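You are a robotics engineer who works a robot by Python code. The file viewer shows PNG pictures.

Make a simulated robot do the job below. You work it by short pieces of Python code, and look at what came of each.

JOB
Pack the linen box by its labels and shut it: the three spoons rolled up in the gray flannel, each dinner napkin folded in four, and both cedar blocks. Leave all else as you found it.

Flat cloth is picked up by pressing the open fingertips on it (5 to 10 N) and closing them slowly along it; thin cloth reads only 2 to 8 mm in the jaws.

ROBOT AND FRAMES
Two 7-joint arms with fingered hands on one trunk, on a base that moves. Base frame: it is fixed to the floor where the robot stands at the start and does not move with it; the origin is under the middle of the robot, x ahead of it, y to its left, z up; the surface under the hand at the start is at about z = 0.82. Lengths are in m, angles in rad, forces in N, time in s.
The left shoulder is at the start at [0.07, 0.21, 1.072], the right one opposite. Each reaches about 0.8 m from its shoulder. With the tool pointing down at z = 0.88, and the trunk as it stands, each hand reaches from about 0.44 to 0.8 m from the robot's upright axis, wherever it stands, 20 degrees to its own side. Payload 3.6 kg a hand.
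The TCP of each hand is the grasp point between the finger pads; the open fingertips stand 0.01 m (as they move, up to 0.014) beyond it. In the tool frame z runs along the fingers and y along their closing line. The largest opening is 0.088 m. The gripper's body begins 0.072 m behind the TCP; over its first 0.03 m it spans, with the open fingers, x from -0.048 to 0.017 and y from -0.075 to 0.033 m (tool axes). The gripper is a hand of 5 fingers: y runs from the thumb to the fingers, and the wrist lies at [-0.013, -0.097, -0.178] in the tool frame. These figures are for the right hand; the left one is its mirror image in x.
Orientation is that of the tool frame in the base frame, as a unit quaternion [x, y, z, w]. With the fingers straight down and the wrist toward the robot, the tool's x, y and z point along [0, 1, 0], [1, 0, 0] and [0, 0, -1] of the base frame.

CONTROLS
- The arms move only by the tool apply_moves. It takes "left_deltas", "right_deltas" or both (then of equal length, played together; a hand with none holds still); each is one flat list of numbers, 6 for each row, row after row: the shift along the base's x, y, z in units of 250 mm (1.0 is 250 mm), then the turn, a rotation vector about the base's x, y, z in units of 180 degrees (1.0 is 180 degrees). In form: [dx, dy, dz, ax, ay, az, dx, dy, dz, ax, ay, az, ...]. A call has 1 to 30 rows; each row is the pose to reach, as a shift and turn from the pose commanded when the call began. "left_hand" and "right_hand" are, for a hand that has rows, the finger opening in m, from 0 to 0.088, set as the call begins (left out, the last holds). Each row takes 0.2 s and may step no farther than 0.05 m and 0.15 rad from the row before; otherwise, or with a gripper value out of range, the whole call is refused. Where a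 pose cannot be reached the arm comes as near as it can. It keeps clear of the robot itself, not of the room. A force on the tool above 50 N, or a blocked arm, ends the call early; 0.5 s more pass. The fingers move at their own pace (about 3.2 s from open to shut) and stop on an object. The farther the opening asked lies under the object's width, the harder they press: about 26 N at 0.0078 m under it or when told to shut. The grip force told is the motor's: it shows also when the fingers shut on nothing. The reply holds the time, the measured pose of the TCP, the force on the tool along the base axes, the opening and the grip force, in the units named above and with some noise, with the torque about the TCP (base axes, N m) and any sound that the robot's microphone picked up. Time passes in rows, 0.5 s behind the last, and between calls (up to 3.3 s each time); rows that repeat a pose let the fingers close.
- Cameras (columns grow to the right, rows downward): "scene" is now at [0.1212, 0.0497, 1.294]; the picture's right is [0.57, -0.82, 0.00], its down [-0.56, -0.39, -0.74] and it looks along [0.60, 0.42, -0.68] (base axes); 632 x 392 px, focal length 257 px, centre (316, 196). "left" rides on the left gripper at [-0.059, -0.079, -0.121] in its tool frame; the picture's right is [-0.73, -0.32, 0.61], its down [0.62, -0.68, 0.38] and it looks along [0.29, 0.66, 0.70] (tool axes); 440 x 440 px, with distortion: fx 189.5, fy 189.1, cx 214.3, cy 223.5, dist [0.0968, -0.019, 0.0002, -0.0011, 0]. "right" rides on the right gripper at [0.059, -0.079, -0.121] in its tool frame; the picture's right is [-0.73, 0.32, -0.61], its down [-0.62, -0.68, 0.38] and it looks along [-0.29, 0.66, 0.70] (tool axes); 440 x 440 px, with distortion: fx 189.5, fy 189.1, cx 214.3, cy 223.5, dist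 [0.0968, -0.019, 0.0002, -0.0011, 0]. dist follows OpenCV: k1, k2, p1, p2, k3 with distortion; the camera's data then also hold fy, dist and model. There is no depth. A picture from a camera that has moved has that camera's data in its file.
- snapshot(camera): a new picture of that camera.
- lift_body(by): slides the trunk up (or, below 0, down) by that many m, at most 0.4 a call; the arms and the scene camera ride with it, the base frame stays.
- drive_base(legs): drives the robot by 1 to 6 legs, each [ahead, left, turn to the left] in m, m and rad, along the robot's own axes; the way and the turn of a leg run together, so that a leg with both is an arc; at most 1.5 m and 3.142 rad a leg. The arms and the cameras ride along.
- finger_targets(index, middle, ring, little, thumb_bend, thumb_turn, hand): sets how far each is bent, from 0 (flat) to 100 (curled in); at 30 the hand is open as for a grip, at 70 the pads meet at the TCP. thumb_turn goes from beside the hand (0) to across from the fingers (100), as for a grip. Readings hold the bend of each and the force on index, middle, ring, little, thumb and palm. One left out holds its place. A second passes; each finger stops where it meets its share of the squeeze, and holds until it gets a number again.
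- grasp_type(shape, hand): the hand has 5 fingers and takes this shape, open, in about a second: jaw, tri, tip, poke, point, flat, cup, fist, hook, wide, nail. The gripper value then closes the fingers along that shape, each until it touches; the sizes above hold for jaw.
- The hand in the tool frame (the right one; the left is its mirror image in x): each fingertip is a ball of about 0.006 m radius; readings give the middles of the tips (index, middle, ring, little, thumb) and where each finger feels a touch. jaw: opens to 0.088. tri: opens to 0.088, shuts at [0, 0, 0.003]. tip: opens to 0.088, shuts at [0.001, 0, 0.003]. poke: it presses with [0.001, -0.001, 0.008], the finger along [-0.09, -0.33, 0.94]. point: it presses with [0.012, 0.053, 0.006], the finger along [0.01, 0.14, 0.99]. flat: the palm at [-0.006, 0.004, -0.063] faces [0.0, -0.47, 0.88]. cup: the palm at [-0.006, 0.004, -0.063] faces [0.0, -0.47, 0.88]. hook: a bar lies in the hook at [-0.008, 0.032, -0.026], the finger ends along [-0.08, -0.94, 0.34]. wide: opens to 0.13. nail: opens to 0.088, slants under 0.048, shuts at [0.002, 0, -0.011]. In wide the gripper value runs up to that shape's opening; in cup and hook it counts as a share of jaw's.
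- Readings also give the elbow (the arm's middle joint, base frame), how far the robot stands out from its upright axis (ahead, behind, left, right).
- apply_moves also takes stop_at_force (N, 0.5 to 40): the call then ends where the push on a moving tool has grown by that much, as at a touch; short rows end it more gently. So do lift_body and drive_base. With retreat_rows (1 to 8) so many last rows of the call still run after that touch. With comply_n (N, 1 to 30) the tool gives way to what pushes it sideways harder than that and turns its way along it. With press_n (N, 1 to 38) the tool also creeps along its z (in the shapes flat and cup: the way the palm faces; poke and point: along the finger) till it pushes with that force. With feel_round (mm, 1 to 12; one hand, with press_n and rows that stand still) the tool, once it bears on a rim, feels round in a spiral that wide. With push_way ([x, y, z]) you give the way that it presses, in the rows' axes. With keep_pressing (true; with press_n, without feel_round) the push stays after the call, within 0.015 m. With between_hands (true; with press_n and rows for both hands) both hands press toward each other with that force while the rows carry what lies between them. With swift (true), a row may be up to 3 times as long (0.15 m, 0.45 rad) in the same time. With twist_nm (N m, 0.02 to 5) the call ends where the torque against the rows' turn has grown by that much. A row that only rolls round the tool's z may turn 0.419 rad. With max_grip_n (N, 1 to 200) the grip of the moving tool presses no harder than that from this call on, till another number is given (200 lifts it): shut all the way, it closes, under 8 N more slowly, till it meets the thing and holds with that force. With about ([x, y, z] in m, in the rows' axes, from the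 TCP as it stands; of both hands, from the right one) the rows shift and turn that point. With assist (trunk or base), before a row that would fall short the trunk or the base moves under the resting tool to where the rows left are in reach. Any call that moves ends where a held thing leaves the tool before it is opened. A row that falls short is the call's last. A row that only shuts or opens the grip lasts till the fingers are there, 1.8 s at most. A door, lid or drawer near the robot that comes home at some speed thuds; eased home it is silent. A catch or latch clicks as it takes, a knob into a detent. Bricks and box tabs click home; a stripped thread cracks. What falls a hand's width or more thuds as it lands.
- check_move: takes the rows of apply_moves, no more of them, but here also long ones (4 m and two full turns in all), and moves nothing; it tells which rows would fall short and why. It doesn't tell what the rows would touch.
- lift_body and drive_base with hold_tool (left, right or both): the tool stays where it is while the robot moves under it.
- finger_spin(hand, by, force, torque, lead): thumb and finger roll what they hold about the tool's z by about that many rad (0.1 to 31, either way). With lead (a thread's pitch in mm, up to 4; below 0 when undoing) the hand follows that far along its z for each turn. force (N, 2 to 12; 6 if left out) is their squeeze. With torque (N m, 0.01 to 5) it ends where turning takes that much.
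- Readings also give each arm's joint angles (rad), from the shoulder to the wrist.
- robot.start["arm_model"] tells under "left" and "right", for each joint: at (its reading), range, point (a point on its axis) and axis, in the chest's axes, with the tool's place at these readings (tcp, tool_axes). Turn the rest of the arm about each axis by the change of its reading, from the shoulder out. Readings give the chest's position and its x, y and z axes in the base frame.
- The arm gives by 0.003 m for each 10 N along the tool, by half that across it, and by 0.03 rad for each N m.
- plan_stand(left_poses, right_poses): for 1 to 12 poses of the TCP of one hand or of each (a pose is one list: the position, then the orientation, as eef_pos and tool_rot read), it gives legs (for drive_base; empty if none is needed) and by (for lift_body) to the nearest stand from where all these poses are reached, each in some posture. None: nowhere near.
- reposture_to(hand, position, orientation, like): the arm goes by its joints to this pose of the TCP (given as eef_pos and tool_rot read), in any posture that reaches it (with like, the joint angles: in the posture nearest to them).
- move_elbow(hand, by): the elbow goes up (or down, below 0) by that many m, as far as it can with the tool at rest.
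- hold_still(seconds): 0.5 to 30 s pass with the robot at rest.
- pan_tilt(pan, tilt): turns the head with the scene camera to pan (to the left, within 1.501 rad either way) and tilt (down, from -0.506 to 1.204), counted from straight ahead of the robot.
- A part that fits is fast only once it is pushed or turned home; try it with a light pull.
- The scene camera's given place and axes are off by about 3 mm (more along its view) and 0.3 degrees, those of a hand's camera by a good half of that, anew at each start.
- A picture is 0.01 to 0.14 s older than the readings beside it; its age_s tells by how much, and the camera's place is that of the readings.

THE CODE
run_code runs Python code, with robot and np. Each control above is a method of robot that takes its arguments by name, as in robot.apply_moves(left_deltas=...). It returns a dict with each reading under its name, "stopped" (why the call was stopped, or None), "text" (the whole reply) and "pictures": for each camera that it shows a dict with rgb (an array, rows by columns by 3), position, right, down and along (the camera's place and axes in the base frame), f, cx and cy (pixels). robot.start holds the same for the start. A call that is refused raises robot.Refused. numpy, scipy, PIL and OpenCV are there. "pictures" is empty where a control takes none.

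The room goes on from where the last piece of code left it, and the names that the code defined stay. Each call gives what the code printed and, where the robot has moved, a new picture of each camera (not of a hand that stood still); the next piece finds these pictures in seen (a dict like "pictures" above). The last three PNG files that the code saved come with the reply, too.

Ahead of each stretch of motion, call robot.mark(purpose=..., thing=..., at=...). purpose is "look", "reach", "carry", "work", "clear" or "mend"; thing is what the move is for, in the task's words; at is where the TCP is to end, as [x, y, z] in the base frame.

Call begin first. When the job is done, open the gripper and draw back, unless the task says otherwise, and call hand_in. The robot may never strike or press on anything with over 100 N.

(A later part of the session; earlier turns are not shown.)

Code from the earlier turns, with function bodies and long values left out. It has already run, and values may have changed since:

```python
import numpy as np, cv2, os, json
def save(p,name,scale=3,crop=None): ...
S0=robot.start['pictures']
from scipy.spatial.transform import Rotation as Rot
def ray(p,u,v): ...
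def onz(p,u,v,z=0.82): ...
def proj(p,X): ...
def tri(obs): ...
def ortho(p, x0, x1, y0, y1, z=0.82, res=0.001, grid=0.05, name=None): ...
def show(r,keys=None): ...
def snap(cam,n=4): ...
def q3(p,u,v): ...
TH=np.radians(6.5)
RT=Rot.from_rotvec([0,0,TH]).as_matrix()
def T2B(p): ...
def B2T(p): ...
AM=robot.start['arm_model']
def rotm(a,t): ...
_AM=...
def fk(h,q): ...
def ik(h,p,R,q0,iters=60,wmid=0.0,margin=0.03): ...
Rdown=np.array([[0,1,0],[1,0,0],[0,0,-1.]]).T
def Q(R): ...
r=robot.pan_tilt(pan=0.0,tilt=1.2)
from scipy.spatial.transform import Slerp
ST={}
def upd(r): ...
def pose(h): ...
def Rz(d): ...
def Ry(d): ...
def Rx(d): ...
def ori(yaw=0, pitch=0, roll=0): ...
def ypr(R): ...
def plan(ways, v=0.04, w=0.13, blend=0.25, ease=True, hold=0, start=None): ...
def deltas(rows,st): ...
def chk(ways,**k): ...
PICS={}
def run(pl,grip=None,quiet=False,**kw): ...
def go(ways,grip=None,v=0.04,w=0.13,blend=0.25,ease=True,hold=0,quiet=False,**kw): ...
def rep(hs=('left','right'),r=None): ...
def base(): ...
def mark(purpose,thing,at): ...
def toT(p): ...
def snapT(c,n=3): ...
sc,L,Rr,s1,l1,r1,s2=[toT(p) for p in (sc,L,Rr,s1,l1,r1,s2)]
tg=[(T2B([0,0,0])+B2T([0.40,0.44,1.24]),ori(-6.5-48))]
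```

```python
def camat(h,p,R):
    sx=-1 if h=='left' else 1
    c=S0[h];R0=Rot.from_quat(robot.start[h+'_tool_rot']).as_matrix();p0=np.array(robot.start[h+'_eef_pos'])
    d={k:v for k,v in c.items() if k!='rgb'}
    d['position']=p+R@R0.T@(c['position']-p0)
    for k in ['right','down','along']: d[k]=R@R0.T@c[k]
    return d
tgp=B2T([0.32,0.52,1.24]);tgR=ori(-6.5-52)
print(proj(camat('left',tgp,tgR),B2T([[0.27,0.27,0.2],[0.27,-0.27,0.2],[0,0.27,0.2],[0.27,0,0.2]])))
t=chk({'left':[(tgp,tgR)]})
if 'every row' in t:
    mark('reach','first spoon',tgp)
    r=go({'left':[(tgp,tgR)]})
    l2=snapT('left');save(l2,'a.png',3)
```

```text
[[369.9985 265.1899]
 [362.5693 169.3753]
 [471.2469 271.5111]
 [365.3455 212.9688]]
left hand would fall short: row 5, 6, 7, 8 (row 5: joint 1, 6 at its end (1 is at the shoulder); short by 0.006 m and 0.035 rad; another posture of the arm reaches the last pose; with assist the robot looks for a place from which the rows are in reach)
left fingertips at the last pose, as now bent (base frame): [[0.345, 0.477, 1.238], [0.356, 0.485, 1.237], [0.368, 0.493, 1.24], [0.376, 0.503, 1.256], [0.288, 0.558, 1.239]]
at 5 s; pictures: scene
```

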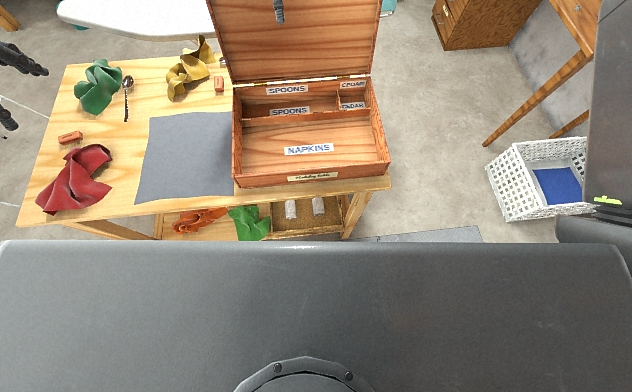

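```python
rng=np.random.default_rng(0)
def toChest(p,R,stand):
    u,v,hd,z=stand;Rc=Rz(hd);return Rc.T@(np.array(p)-[u,v,z]),Rc.T@R
def fkT(h,q,stand):
    P,R,pts,axs=fk(h,q);Rc=Rz(stand[2]);o=np.array([stand[0],stand[1],stand[3]])
    return Rc@P+o,Rc@R,pts@Rc.T+o
def marg(h,q):
    g=_AM[h]['rng'];m=np.minimum(q-g[:,0],g[:,1]-q);return m.min()
def sols(h,p,R,stand,n=40):
    pc,Rc=toChest(p,R,stand);g=_AM[h]['rng'];out=[]
    for i in range(n):
        q,e,a=ik(h,pc,Rc,rng.uniform(g[:,0],g[:,1]),iters=50)
        if e<1e-3 and a<5e-3: out.append(q)
    return out
def best(h,p,R,stand,n=30,k=3):
    so=sols(h,p,R,stand,n);so.sort(key=lambda q:-marg(h,q));res=[]
    for q in so:
        if all(np.abs(q-x).max()>0.8 for x in res): res.append(q)
    for q in res[:k]:
        print('   ',q.round(2).tolist(),'m %.2f'%marg(h,q),'el',fkT(h,q,stand)[2][3].round(2))
    if not res: print('    none')
    return res
for stand in [(0.06,0.35,-45,1.1),(0.06,0.35,-45,1.2)]:
    print(stand)
    for nm,p,R in [('sp1',(0.78,0.548,0.83),ori(-90)),('sp2',(0.92,0.2,0.83),ori(-15,-10,-20)),('far',(0.63,0.36,0.83),ori(0)),('near',(0.48,0.36,0.83),ori(0))]:
        print(' ',nm);best('left',p,R,stand)
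for stand in [(0.04,0.35,0,1.15),(0.04,0.35,0,1.28)]:
    print(stand)
    for nm,p,R in [('back',(0.47,0.4,0.83),ori(0,-35)),('fw',(0.52,0.4,0.84),ori(0,50)),('far',(0.66,0.44,0.83),ori(0)),('near',(0.42,0.44,0.83),ori(0))]:
        print(' ',nm);best('left',p,R,stand)
```

```text
(0.06, 0.35, -45, 1.1)
  sp1
    [-1.06, 1.77, 0.3, 0.74, -0.22, 1.28, 1.28] m 0.09 el [0.52 0.61 1.11]
    [-1.06, 2.0, -0.32, 0.75, -2.67, -1.31, -2.11] m 0.09 el [0.54 0.57 1.13]
    [1.23, 1.47, -1.59, 0.74, -0.66, 1.35, 1.43] m 0.07 el [0.51 0.62 1.08]
  sp2
    [1.1, 0.36, 0.63, 0.52, 0.02, -0.83, -0.11] m 0.49 el [0.53 0.35 0.99]
    [1.44, 0.74, -1.97, 0.52, 2.06, -0.38, 0.34] m 0.49 el [0.56 0.41 1.05]
    [1.48, 0.29, 2.1, 0.52, 1.95, 0.61, 2.54] m 0.46 el [0.54 0.33 1.05]
  far
    [-0.42, 2.02, -0.15, 2.29, 0.72, -1.03, 2.07] m 0.23 el [0.51 0.59 1.2 ]
    [-0.37, 1.87, -0.13, 2.29, -2.42, 1.13, -1.21] m 0.23 el [0.5  0.62 1.17]
    [1.13, 1.59, -1.47, 2.29, -2.46, 1.33, -1.46] m 0.08 el [0.49 0.65 1.09]
  near
    none
(0.06, 0.35, -45, 1.2)
  sp1
    [0.86, 1.18, -1.39, 0.29, -0.52, 1.38, 1.18] m 0.03 el [0.53 0.56 1.11]
    [0.81, 1.18, -1.25, 0.31, 2.52, -1.38, -1.94] m 0.03 el [0.53 0.57 1.11]
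    [1.09, 1.13, -2.4, 0.27, 0.29, 1.38, 1.07] m 0.03 el [0.53 0.55 1.11]
  sp2
    none
  far
    [1.57, 1.41, -2.27, 2.12, 0.44, -1.14, 1.98] m 0.27 el [0.52 0.61 1.18]
    [0.61, 1.44, -1.23, 2.12, 0.42, -1.2, 1.84] m 0.21 el [0.5  0.63 1.15]
    [1.39, 1.43, -2.07, 2.12, -2.71, 1.16, -1.2] m 0.16 el [0.51 0.62 1.17]
  near
    none
(0.04, 0.35, 0, 1.15)
  back
    [-0.21, 0.14, -0.65, 2.2, -0.82, -0.94, 0.78] m 0.31 el [0.07 0.59 0.84]
  fw
    [1.73, 0.17, -2.3, 1.24, -0.93, 1.15, -2.36] m 0.27 el [0.41 0.59 1.18]
    [1.73, 0.17, -2.29, 1.24, 2.2, -1.15, 0.79] m 0.26 el [0.41 0.59 1.18]
  far
    [1.62, 0.4, -2.1, 1.44, -2.2, 0.84, -1.69] m 0.46 el [0.4  0.65 1.14]
    [1.07, 0.45, -1.26, 1.44, 0.58, -1.21, 1.01] m 0.20 el [0.36 0.67 1.02]
    [1.79, 0.27, -2.4, 1.44, 1.05, -0.66, 1.63] m 0.16 el [0.41 0.62 1.19]
  near
    [1.69, 0.53, -2.27, 2.38, 0.53, -1.36, 2.14] m 0.05 el [0.38 0.7  1.16]
    [1.69, 0.53, -2.27, 2.38, -2.61, 1.36, -1.0] m 0.05 el [0.38 0.7  1.16]
(0.04, 0.35, 0, 1.28)
  back
    [-0.02, 0.36, -0.95, 1.77, -1.07, -0.96, 1.48] m 0.45 el [0.12 0.64 0.98]
    [-0.42, -0.25, -0.25, 1.77, 1.94, 0.24, -2.23] m 0.15 el [0.01 0.48 0.99]
    [0.5, 0.5, -1.61, 1.77, 2.35, 1.37, -1.33] m 0.04 el [0.24 0.68 1.03]
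  fw
    [1.38, 0.07, -2.27, 0.89, -1.05, 1.08, -2.47] m 0.29 el [0.41 0.56 1.2 ]
    [1.31, 0.12, -2.07, 0.89, 1.88, -1.16, 0.72] m 0.25 el [0.4  0.57 1.18]
  far
    [1.2, 0.32, -1.89, 1.11, 0.66, -0.75, 1.38] m 0.66 el [0.38 0.63 1.16]
    [0.64, 0.17, -0.74, 1.11, 0.15, -1.0, 0.67] m 0.42 el [0.31 0.59 1.04]
    [1.34, 0.25, -2.18, 1.11, -2.37, 0.65, -1.57] m 0.38 el [0.4  0.61 1.19]
  near
    [-0.32, -0.09, -0.3, 2.05, -0.32, -1.14, 0.24] m 0.27 el [0.04 0.52 0.98]
    [0.16, 0.56, -0.97, 2.05, -0.12, -1.34, 1.09] m 0.07 el [0.17 0.7  1.01]
    [-0.32, -0.13, -0.28, 2.05, 2.81, 1.13, -2.94] m 0.05 el [0.04 0.51 0.98]
at 5 s; pictures: none, as the robot has not moved
```

```python
tgp=B2T([0.42,-0.20,1.13]);tgR=ori(-6.5+45)
print(proj(camat('right',tgp,tgR),B2T([[0.27,0.27,0.2],[0.27,-0.27,0.2],[0,-0.27,0.2],[0.27,0,0.2]])))
res=best('right',tgp,tgR,base(),n=60,k=6)
chk({'right':[(tgp,tgR)]})
print(ST['right_joint angles'])
```

```text
[[  10.1551  214.0828]
 [  11.0966  364.21  ]
 [-144.4582  419.0295]
 [  11.7539  281.0938]]
    [-0.66, 2.06, 0.45, 2.3, 1.48, -0.5, 0.33] m 0.22 el [ 0.13 -0.5   1.43]
    [0.86, 1.25, -0.84, 2.3, 1.33, -1.11, 0.19] m 0.22 el [ 0.11 -0.51  1.26]
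    [-1.02, 1.88, 0.9, 2.3, -1.72, 0.73, -2.86] m 0.13 el [ 0.12 -0.51  1.37]
    [1.01, 1.28, -1.02, 2.3, -1.8, 1.05, -2.94] m 0.06 el [ 0.11 -0.51  1.28]
    [-0.48, 2.52, 0.06, 2.3, -0.94, 0.01, 2.95] m 0.05 el [ 0.16 -0.41  1.53]
    [-0.48, 2.52, 0.06, 2.3, 2.57, -0.01, -0.56] m 0.05 el [ 0.16 -0.41  1.53]
every row is in reach
right fingertips at the last pose, as now bent (base frame): [[0.45, -0.163, 1.128], [0.46, -0.172, 1.127], [0.47, -0.182, 1.13], [0.478, -0.193, 1.146], [0.383, -0.237, 1.129]]
[2.068, 0.124, -1.927, 1.513, -1.707, 1.192, -1.7]
at 5 s; pictures: scene
```

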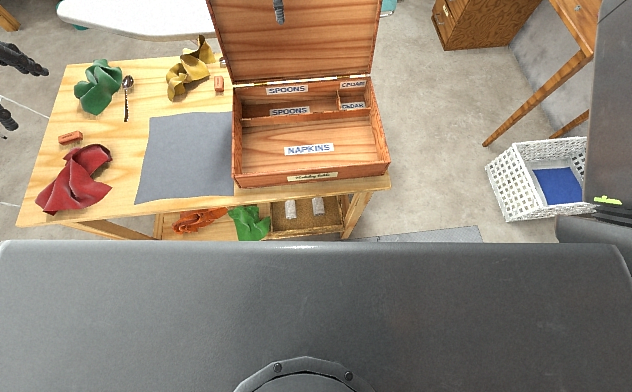

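```python
for pb,yw,pt in [([0.48,-0.18,1.08],60,0),([0.48,-0.2,1.05],60,10),([0.45,-0.22,1.05],45,20),([0.5,-0.15,1.08],70,0)]:
    tgp=B2T(pb);tgR=ori(-6.5+yw,pt)
    print(pb,yw,pt,proj(camat('right',tgp,tgR),B2T([[0.27,0.27,0.2],[0.27,-0.27,0.2],[0,-0.27,0.2],[0.27,0,0.2]])).round().tolist())
    res=best('right',tgp,tgR,base(),n=40,k=3)
```

```text
[0.48, -0.18, 1.08] 60 0 [[33.0, 205.0], [-30.0, 366.0], [-186.0, 379.0], [8.0, 271.0]]
    [1.0, 1.05, -1.08, 1.95, 1.47, -1.03, -0.26] m 0.39 el [ 0.17 -0.49  1.24]
    [1.89, 1.02, -2.19, 1.95, 1.79, -0.56, -0.3] m 0.38 el [ 0.19 -0.48  1.36]
    [-0.88, 2.44, 0.37, 1.95, -0.42, 0.22, 2.14] m 0.12 el [ 0.23 -0.43  1.46]
[0.48, -0.2, 1.05] 60 10 [[66.0, 171.0], [26.0, 306.0], [-117.0, 314.0], [50.0, 230.0]]
    [1.76, 0.97, -2.09, 1.87, 1.69, -0.74, -0.24] m 0.48 el [ 0.21 -0.48  1.35]
    [0.91, 0.96, -0.98, 1.87, -1.79, 1.24, 2.87] m 0.13 el [ 0.18 -0.47  1.21]
    [1.79, 0.96, -2.12, 1.87, -1.44, 0.72, 2.89] m 0.11 el [ 0.21 -0.48  1.35]
[0.45, -0.22, 1.05] 45 20 [[64.0, 147.0], [80.0, 274.0], [-26.0, 296.0], [73.0, 210.0]]
    [1.81, 0.99, -2.11, 1.98, 1.5, -0.92, 0.2] m 0.46 el [ 0.2  -0.48  1.35]
    [-1.06, 2.3, 0.65, 1.98, -1.5, 0.68, -2.95] m 0.06 el [ 0.22 -0.46  1.41]
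    [-1.12, 2.25, 0.75, 1.98, 1.59, -0.75, 0.2] m 0.03 el [ 0.21 -0.47  1.39]
[0.5, -0.15, 1.08] 70 0 [[52.0, 207.0], [-50.0, 365.0], [-195.0, 352.0], [13.0, 269.0]]
    [1.26, 0.95, -1.38, 1.81, -1.48, 0.96, 2.68] m 0.33 el [ 0.21 -0.47  1.27]
    [0.9, 0.84, -0.88, 1.81, 1.46, -1.23, -0.47] m 0.18 el [ 0.2  -0.45  1.2 ]
    [-1.06, 2.43, 0.63, 1.81, 2.51, -0.42, -0.93] m 0.09 el [ 0.24 -0.43  1.42]
at 5 s; pictures: none, as the robot has not moved
```

```python
def repost(h,p,R,like=None):
    a=dict(hand=h,position=[float(x) for x in T2B(p)],orientation=Q(RT@R))
    if like is not None: a['like']=[float(x) for x in like]
    r=upd(robot.reposture_to(**a));rep([h],r);return r
tgp=B2T([0.45,-0.22,1.08]);tgR=ori(-6.5+45,20)
mark('look','room between the base and the table',tgp)
r=repost('right',tgp,tgR,[1.81,0.99,-2.11,1.98,1.5,-0.92,0.2])
r2=snapT('right');save(r2,'a.png',3);print(r['stands out'])
```

```text
t 9.1 stopped None []
right [ 0.4225 -0.2697  1.0804] ypr [38.6 20.3 -0. ] F [-0.2  0.  -0.9] w 0.0878 gf 0.1 ff [0.0, 0.0, 0.0, 0.0, 0.1, 0.0] q [1.8, 1.03, -2.0, 2.0, 1.53, -1.02, 0.18] el [ 0.19 -0.49  1.35]
[0.52, 0.27, 0.57, 0.53]
at 9 s; pictures: scene, right, a.png
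```

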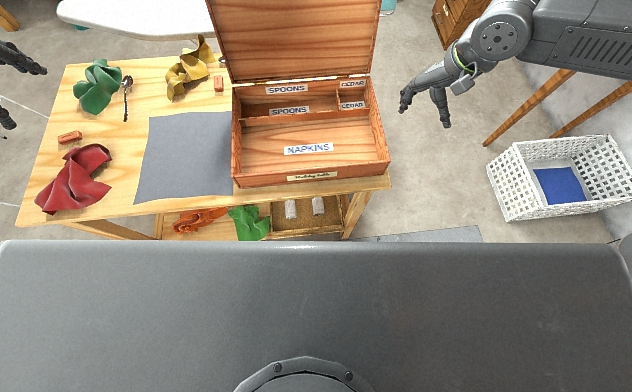

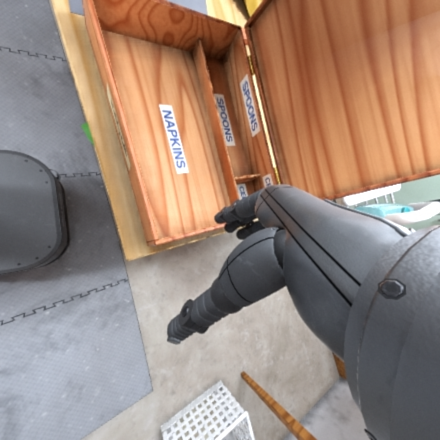

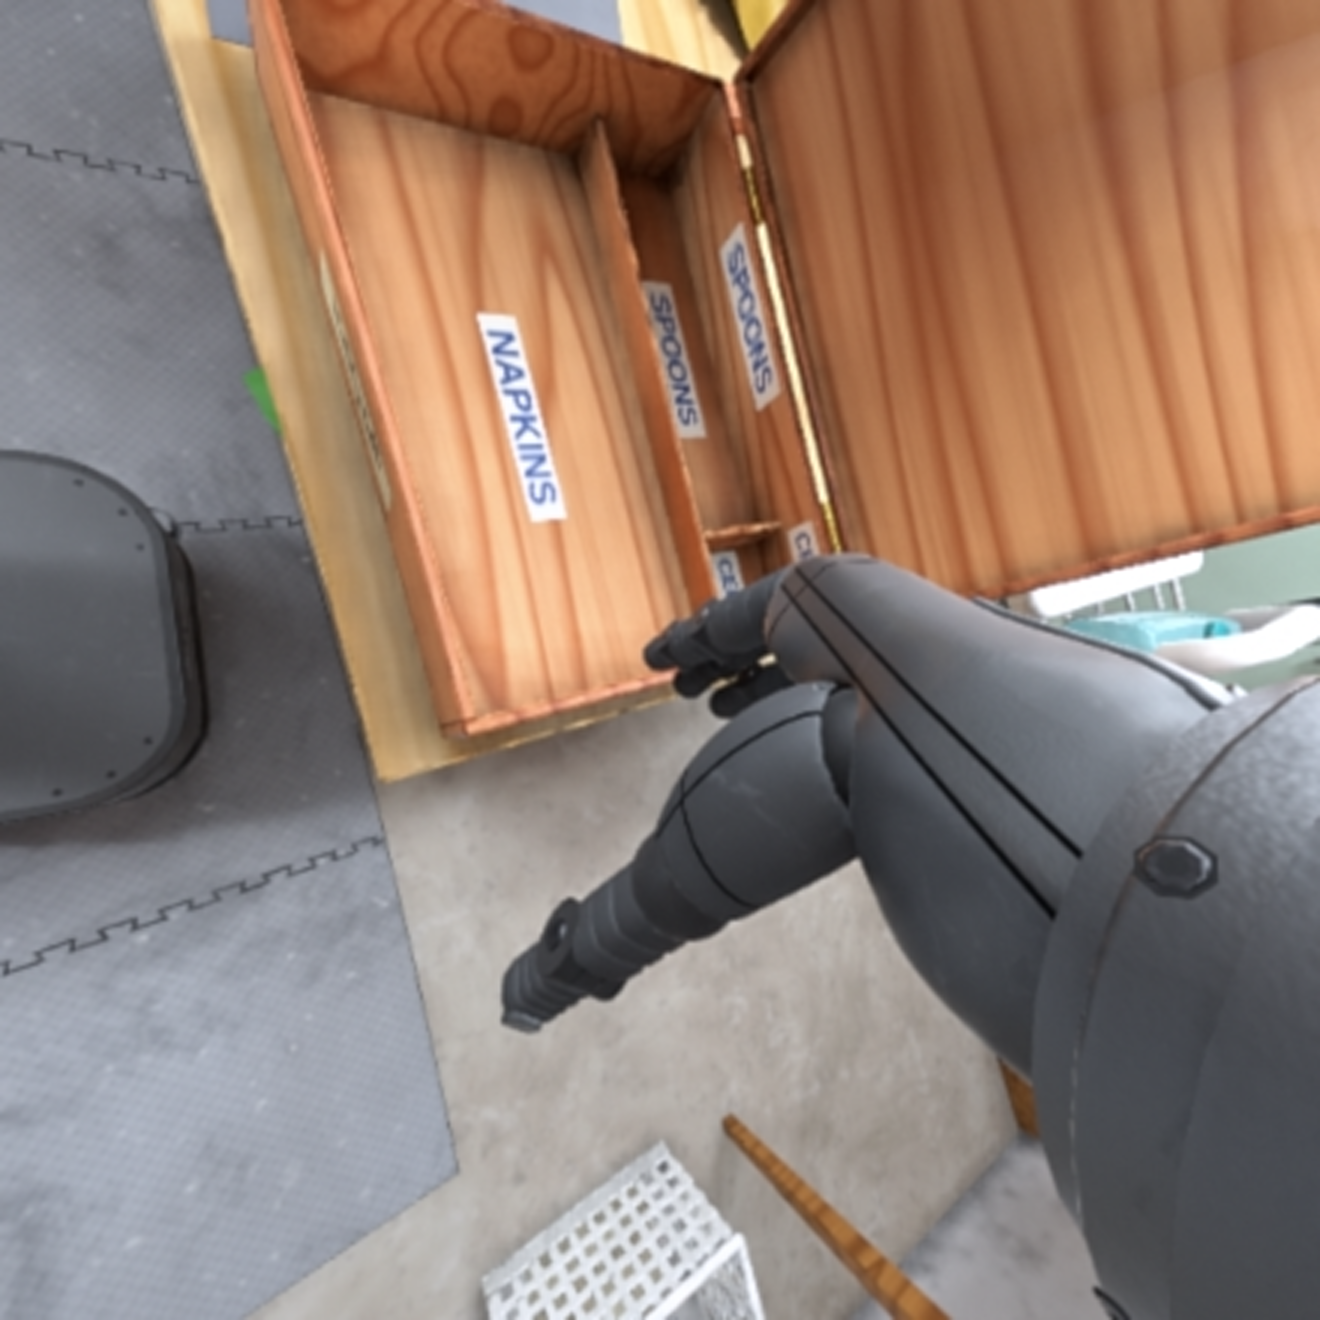

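```python
def onzq(p,u,v,z,s=3): return onz(p,(u+.5)/s-.5,(v+.5)/s-.5,z)
out=[(0,450),(50,455),(100,473),(140,503),(165,540),(178,600),(188,680),(183,720),(160,760),(120,790),(60,812),(0,826)]
for z in (0.15,0.22,0.3):
    print(z,[tuple(T2B(onzq(r2,u,v,z))[:2].round(2).tolist()) for u,v in out])
print([tuple(T2B(onzq(r2,u,v,0.03))[:2].round(2).tolist()) for u,v in [(178,527),(195,580),(208,690),(195,745),(130,800)]])
print('rag corner',tri([q3(sc,835,1018),q3(s1,850,1082),q3(L,1050,910),q3(l1,1103,950)]))
print('rag tip',tri([q3(L,1145,972),q3(l1,1150,982),q3(r2,245,375)]))
print('shelf corner',tri([q3(sc,632,866),q3(s1,672,945)]))
print('table FR',tri([q3(r2,383,781),q3(s2,1172,562)]))
```

```text
0.15 [(0.06, 0.27), (0.1, 0.26), (0.15, 0.24), (0.19, 0.2), (0.21, 0.15), (0.21, 0.06), (0.21, -0.06), (0.2, -0.12), (0.18, -0.17), (0.13, -0.2), (0.08, -0.22), (0.03, -0.22)]
0.22 [(0.08, 0.23), (0.12, 0.23), (0.17, 0.21), (0.2, 0.18), (0.22, 0.13), (0.22, 0.04), (0.23, -0.07), (0.22, -0.12), (0.19, -0.17), (0.15, -0.2), (0.1, -0.22), (0.05, -0.22)]
0.3 [(0.11, 0.2), (0.14, 0.2), (0.18, 0.18), (0.21, 0.15), (0.23, 0.1), (0.24, 0.02), (0.24, -0.08), (0.23, -0.13), (0.21, -0.17), (0.17, -0.2), (0.12, -0.22), (0.08, -0.22)]
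[(0.21, 0.21), (0.22, 0.12), (0.22, -0.06), (0.19, -0.15), (0.12, -0.22)]
rag corner (array([0.4213, 0.3538, 0.1025]), [0.02650043949737239, 0.034554517010222004, 0.04934826109283173, 0.015515897068531506])
rag tip (array([0.373 , 0.3269, 0.2373]), [0.0015230160601612068, 0.001995297942324032, 0.002343625788409714])
shelf corner (array([0.3834, 0.6801, 0.2758]), [0.0026565093120362363, 0.002656509312036329])
table FR (array([ 0.3813, -0.266 ,  0.8085]), [0.0016075688110710293, 0.0016075688110710072])
at 9 s; pictures: none, as the robot has not moved
```

```python
def leg(a,b):
    d=Rz(-a[2])[:2,:2]@np.array([b[0]-a[0],b[1]-a[1]]);th=np.radians(b[2]-a[2])
    if abs(th)>1e-6:
        V=np.array([[np.sin(th),-(1-np.cos(th))],[1-np.cos(th),np.sin(th)]])/th;d=np.linalg.solve(V,d)
    return [float(d[0]),float(d[1]),float(th)]
def drive(*tg,**kw):
    cur=base();legs=[]
    for t in tg: legs.append(leg(cur,t));cur=t
    r=upd(robot.drive_base(legs=legs,**kw));rep(r=r);print('base',np.round(base(),3));return r
def lift(z,**kw):
    r=upd(robot.lift_body(by=float(z-base()[3]),**kw));rep(r=r);print('base',np.round(base(),3));return r
def head(p):
    b=base();d=np.array(p)-[b[0],b[1],b[3]+0.21];d=Rz(-b[2])@d-[0.07,0,0]
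    pan=float(np.clip(np.arctan2(d[1],d[0]),-1.5,1.5));tilt=float(np.clip(np.arctan2(-d[2],np.hypot(d[0],d[1])-0.04),-0.5,1.2))
    return upd(robot.pan_tilt(pan=pan,tilt=tilt))
def carried(h,t):
    b=base();p,R=pose(h);return Rz(t[2]-b[2])@(p-[b[0],b[1],0])+[t[0],t[1],0]
tA=(0.05,0.43,-60)
mark('reach','first spoon',carried('left',tA))
r=drive(tA)
r=head((0.68,0.42,0.82))
s3=snapT('scene');l3=snapT('left');save(s3,'a.png',3);save(l3,'b.png',3)
ortho(s3,0.3,1.05,-0.35,0.9,name='c.png');
```

```text
t 12.0 stopped None []
left [0.6012 0.3063 1.2125] ypr [-60.8   0.1   0. ] F [ 0.3 -0.  -0.3] w 0.0877 gf 0.0 ff [0.0, 0.0, 0.0, 0.1, 0.1, 0.0] q [-0.98, 1.26, 1.34, 2.23, 1.41, -1.34, 0.36] el [0.5  0.66 1.28]
right [ 0.074  -0.072   1.0795] ypr [-15.7  20.4   0.1] F [-0.8  0.4 -0.6] w 0.0878 gf 0.1 ff [0.1, 0.0, 0.1, 0.0, 0.0, 0.0] q [1.8, 1.03, -2.0, 2.0, 1.53, -1.02, 0.18] el [-0.23 -0.01  1.35]
base [  0.047   0.43  -60.759   1.327]
at 14 s; pictures: scene, right, left, a.png, b.png, c.png
```

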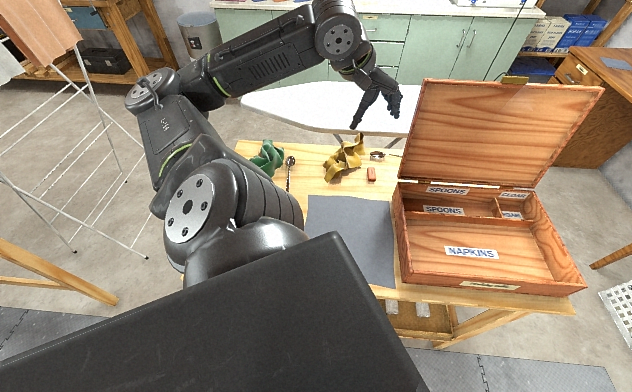

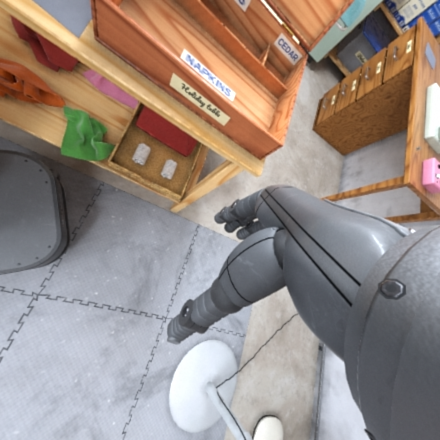

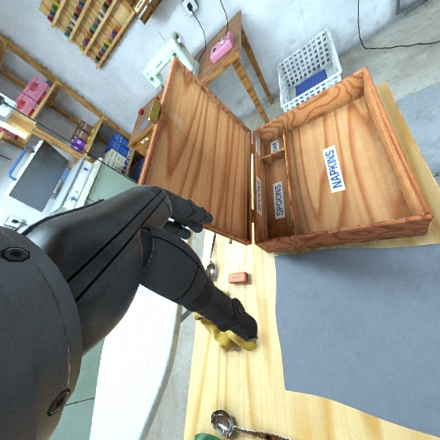

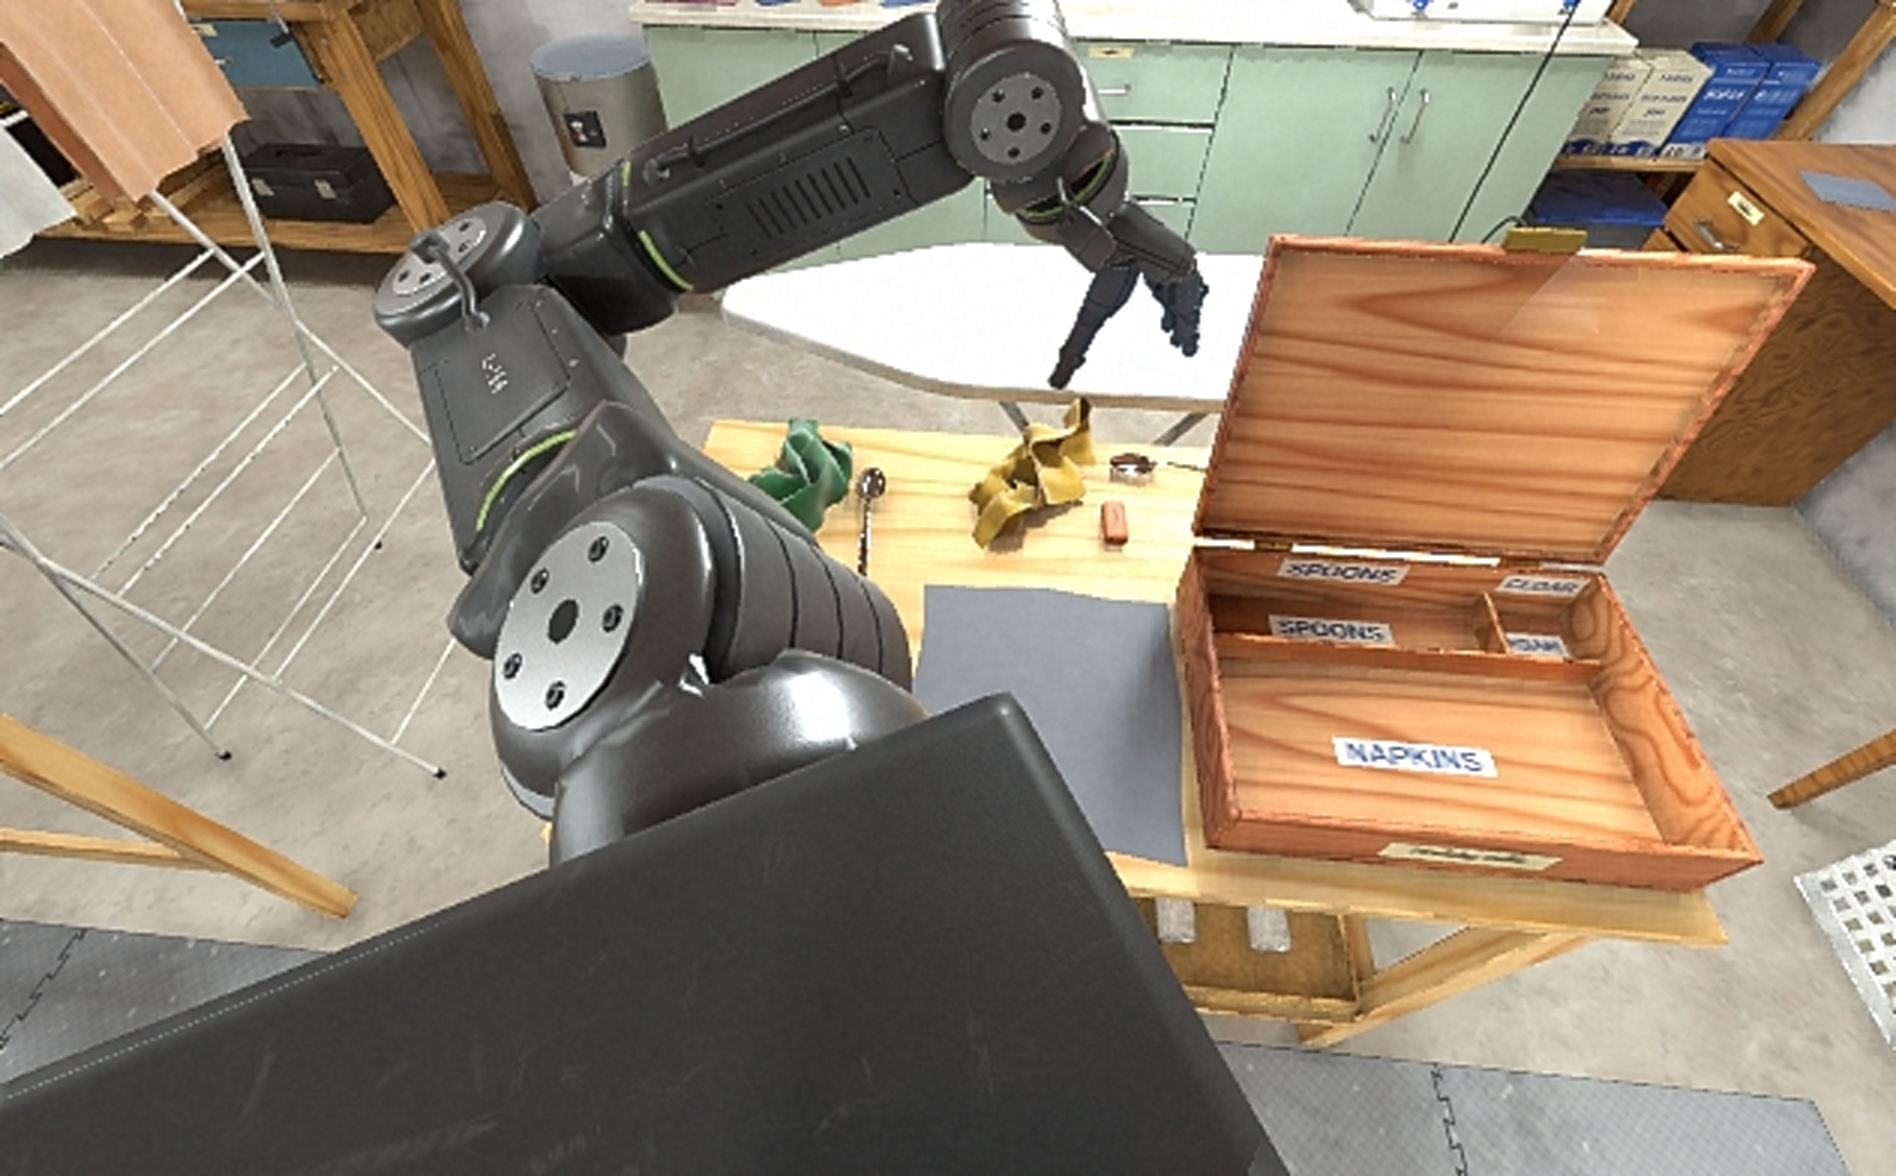

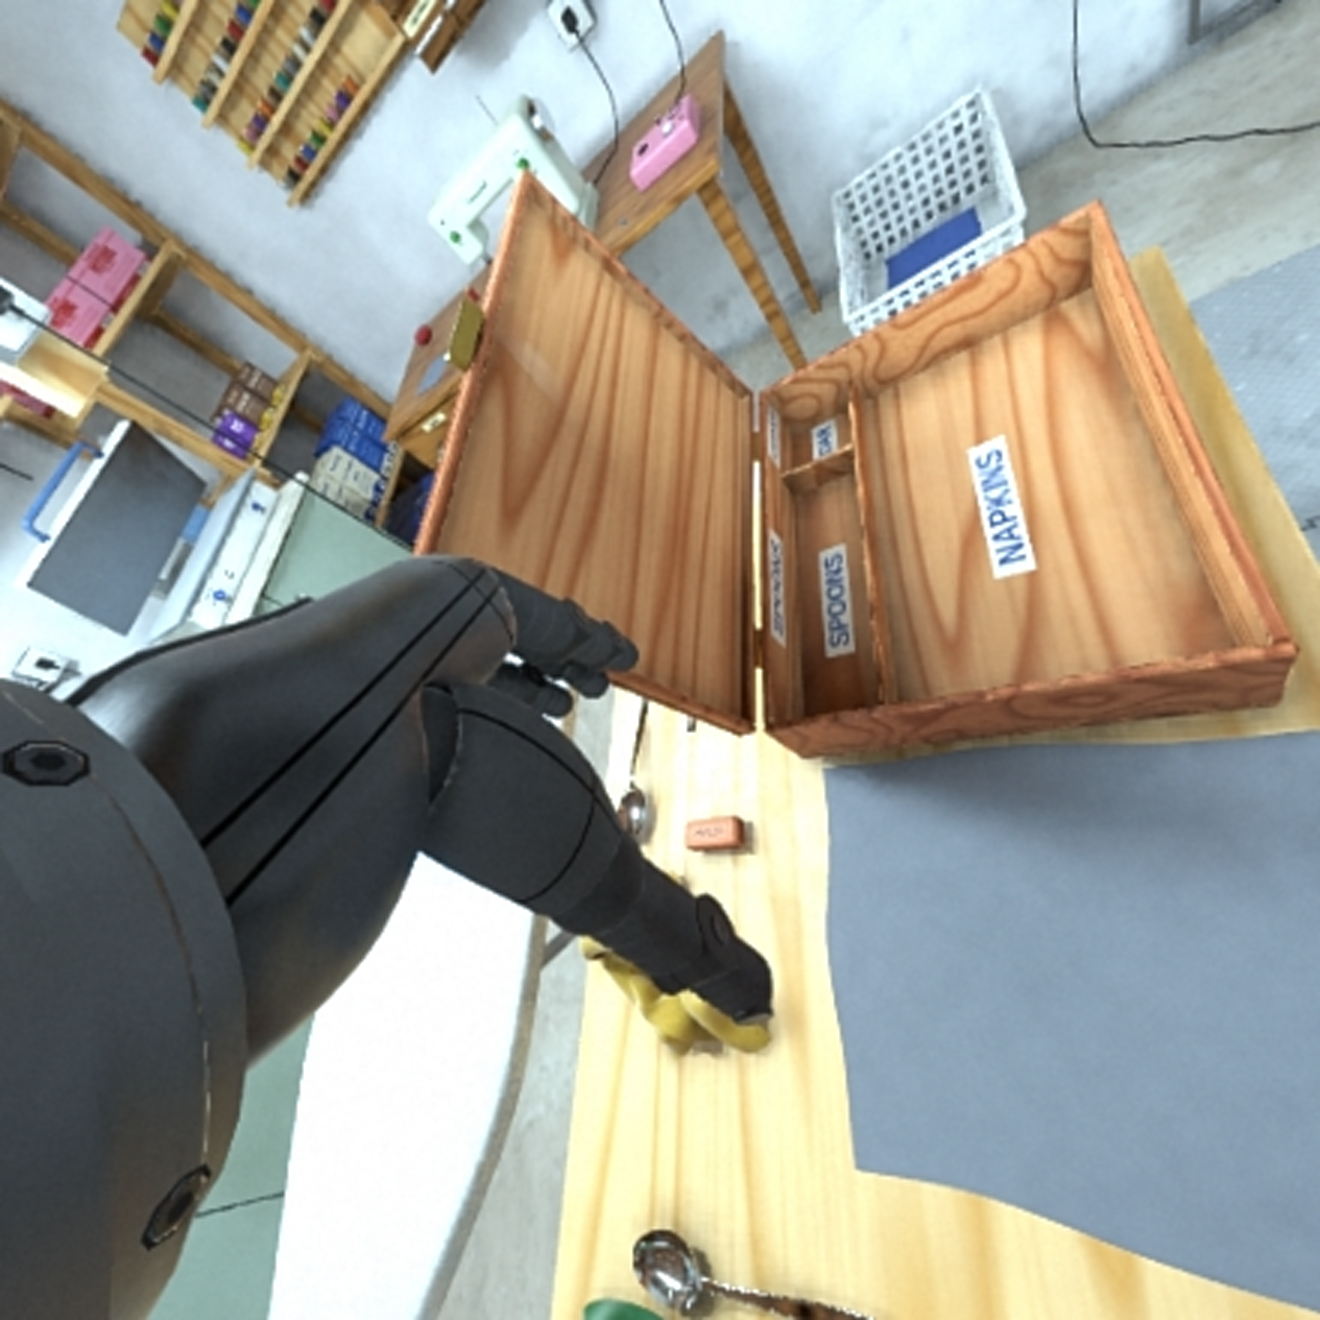

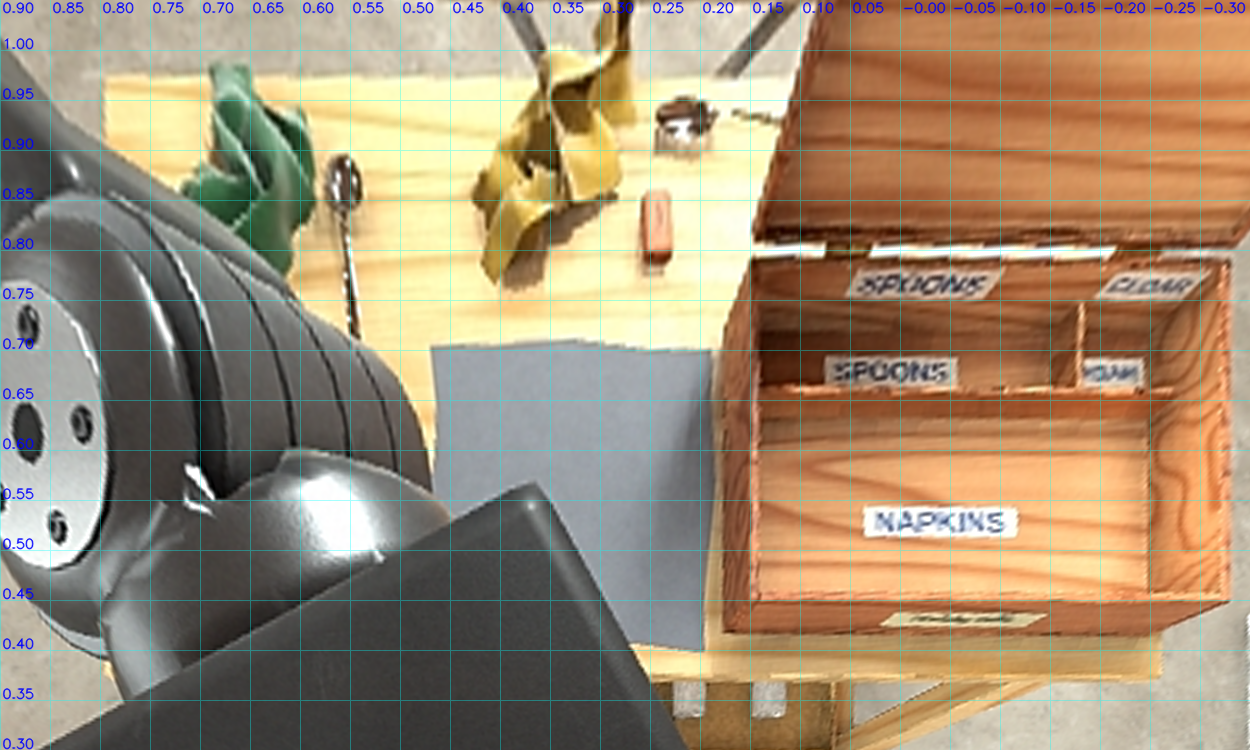

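```python
r3=snapT('right',6)
save(r3,'a.png',6,(0,0,240,230))
ortho(l3,0.65,1.0,0.0,0.65,res=0.0005,name='b.png');
save(sc,'c.png',8,(215,245,445,392))
```

```text
at 14 s; pictures: a.png, b.png, c.png
```

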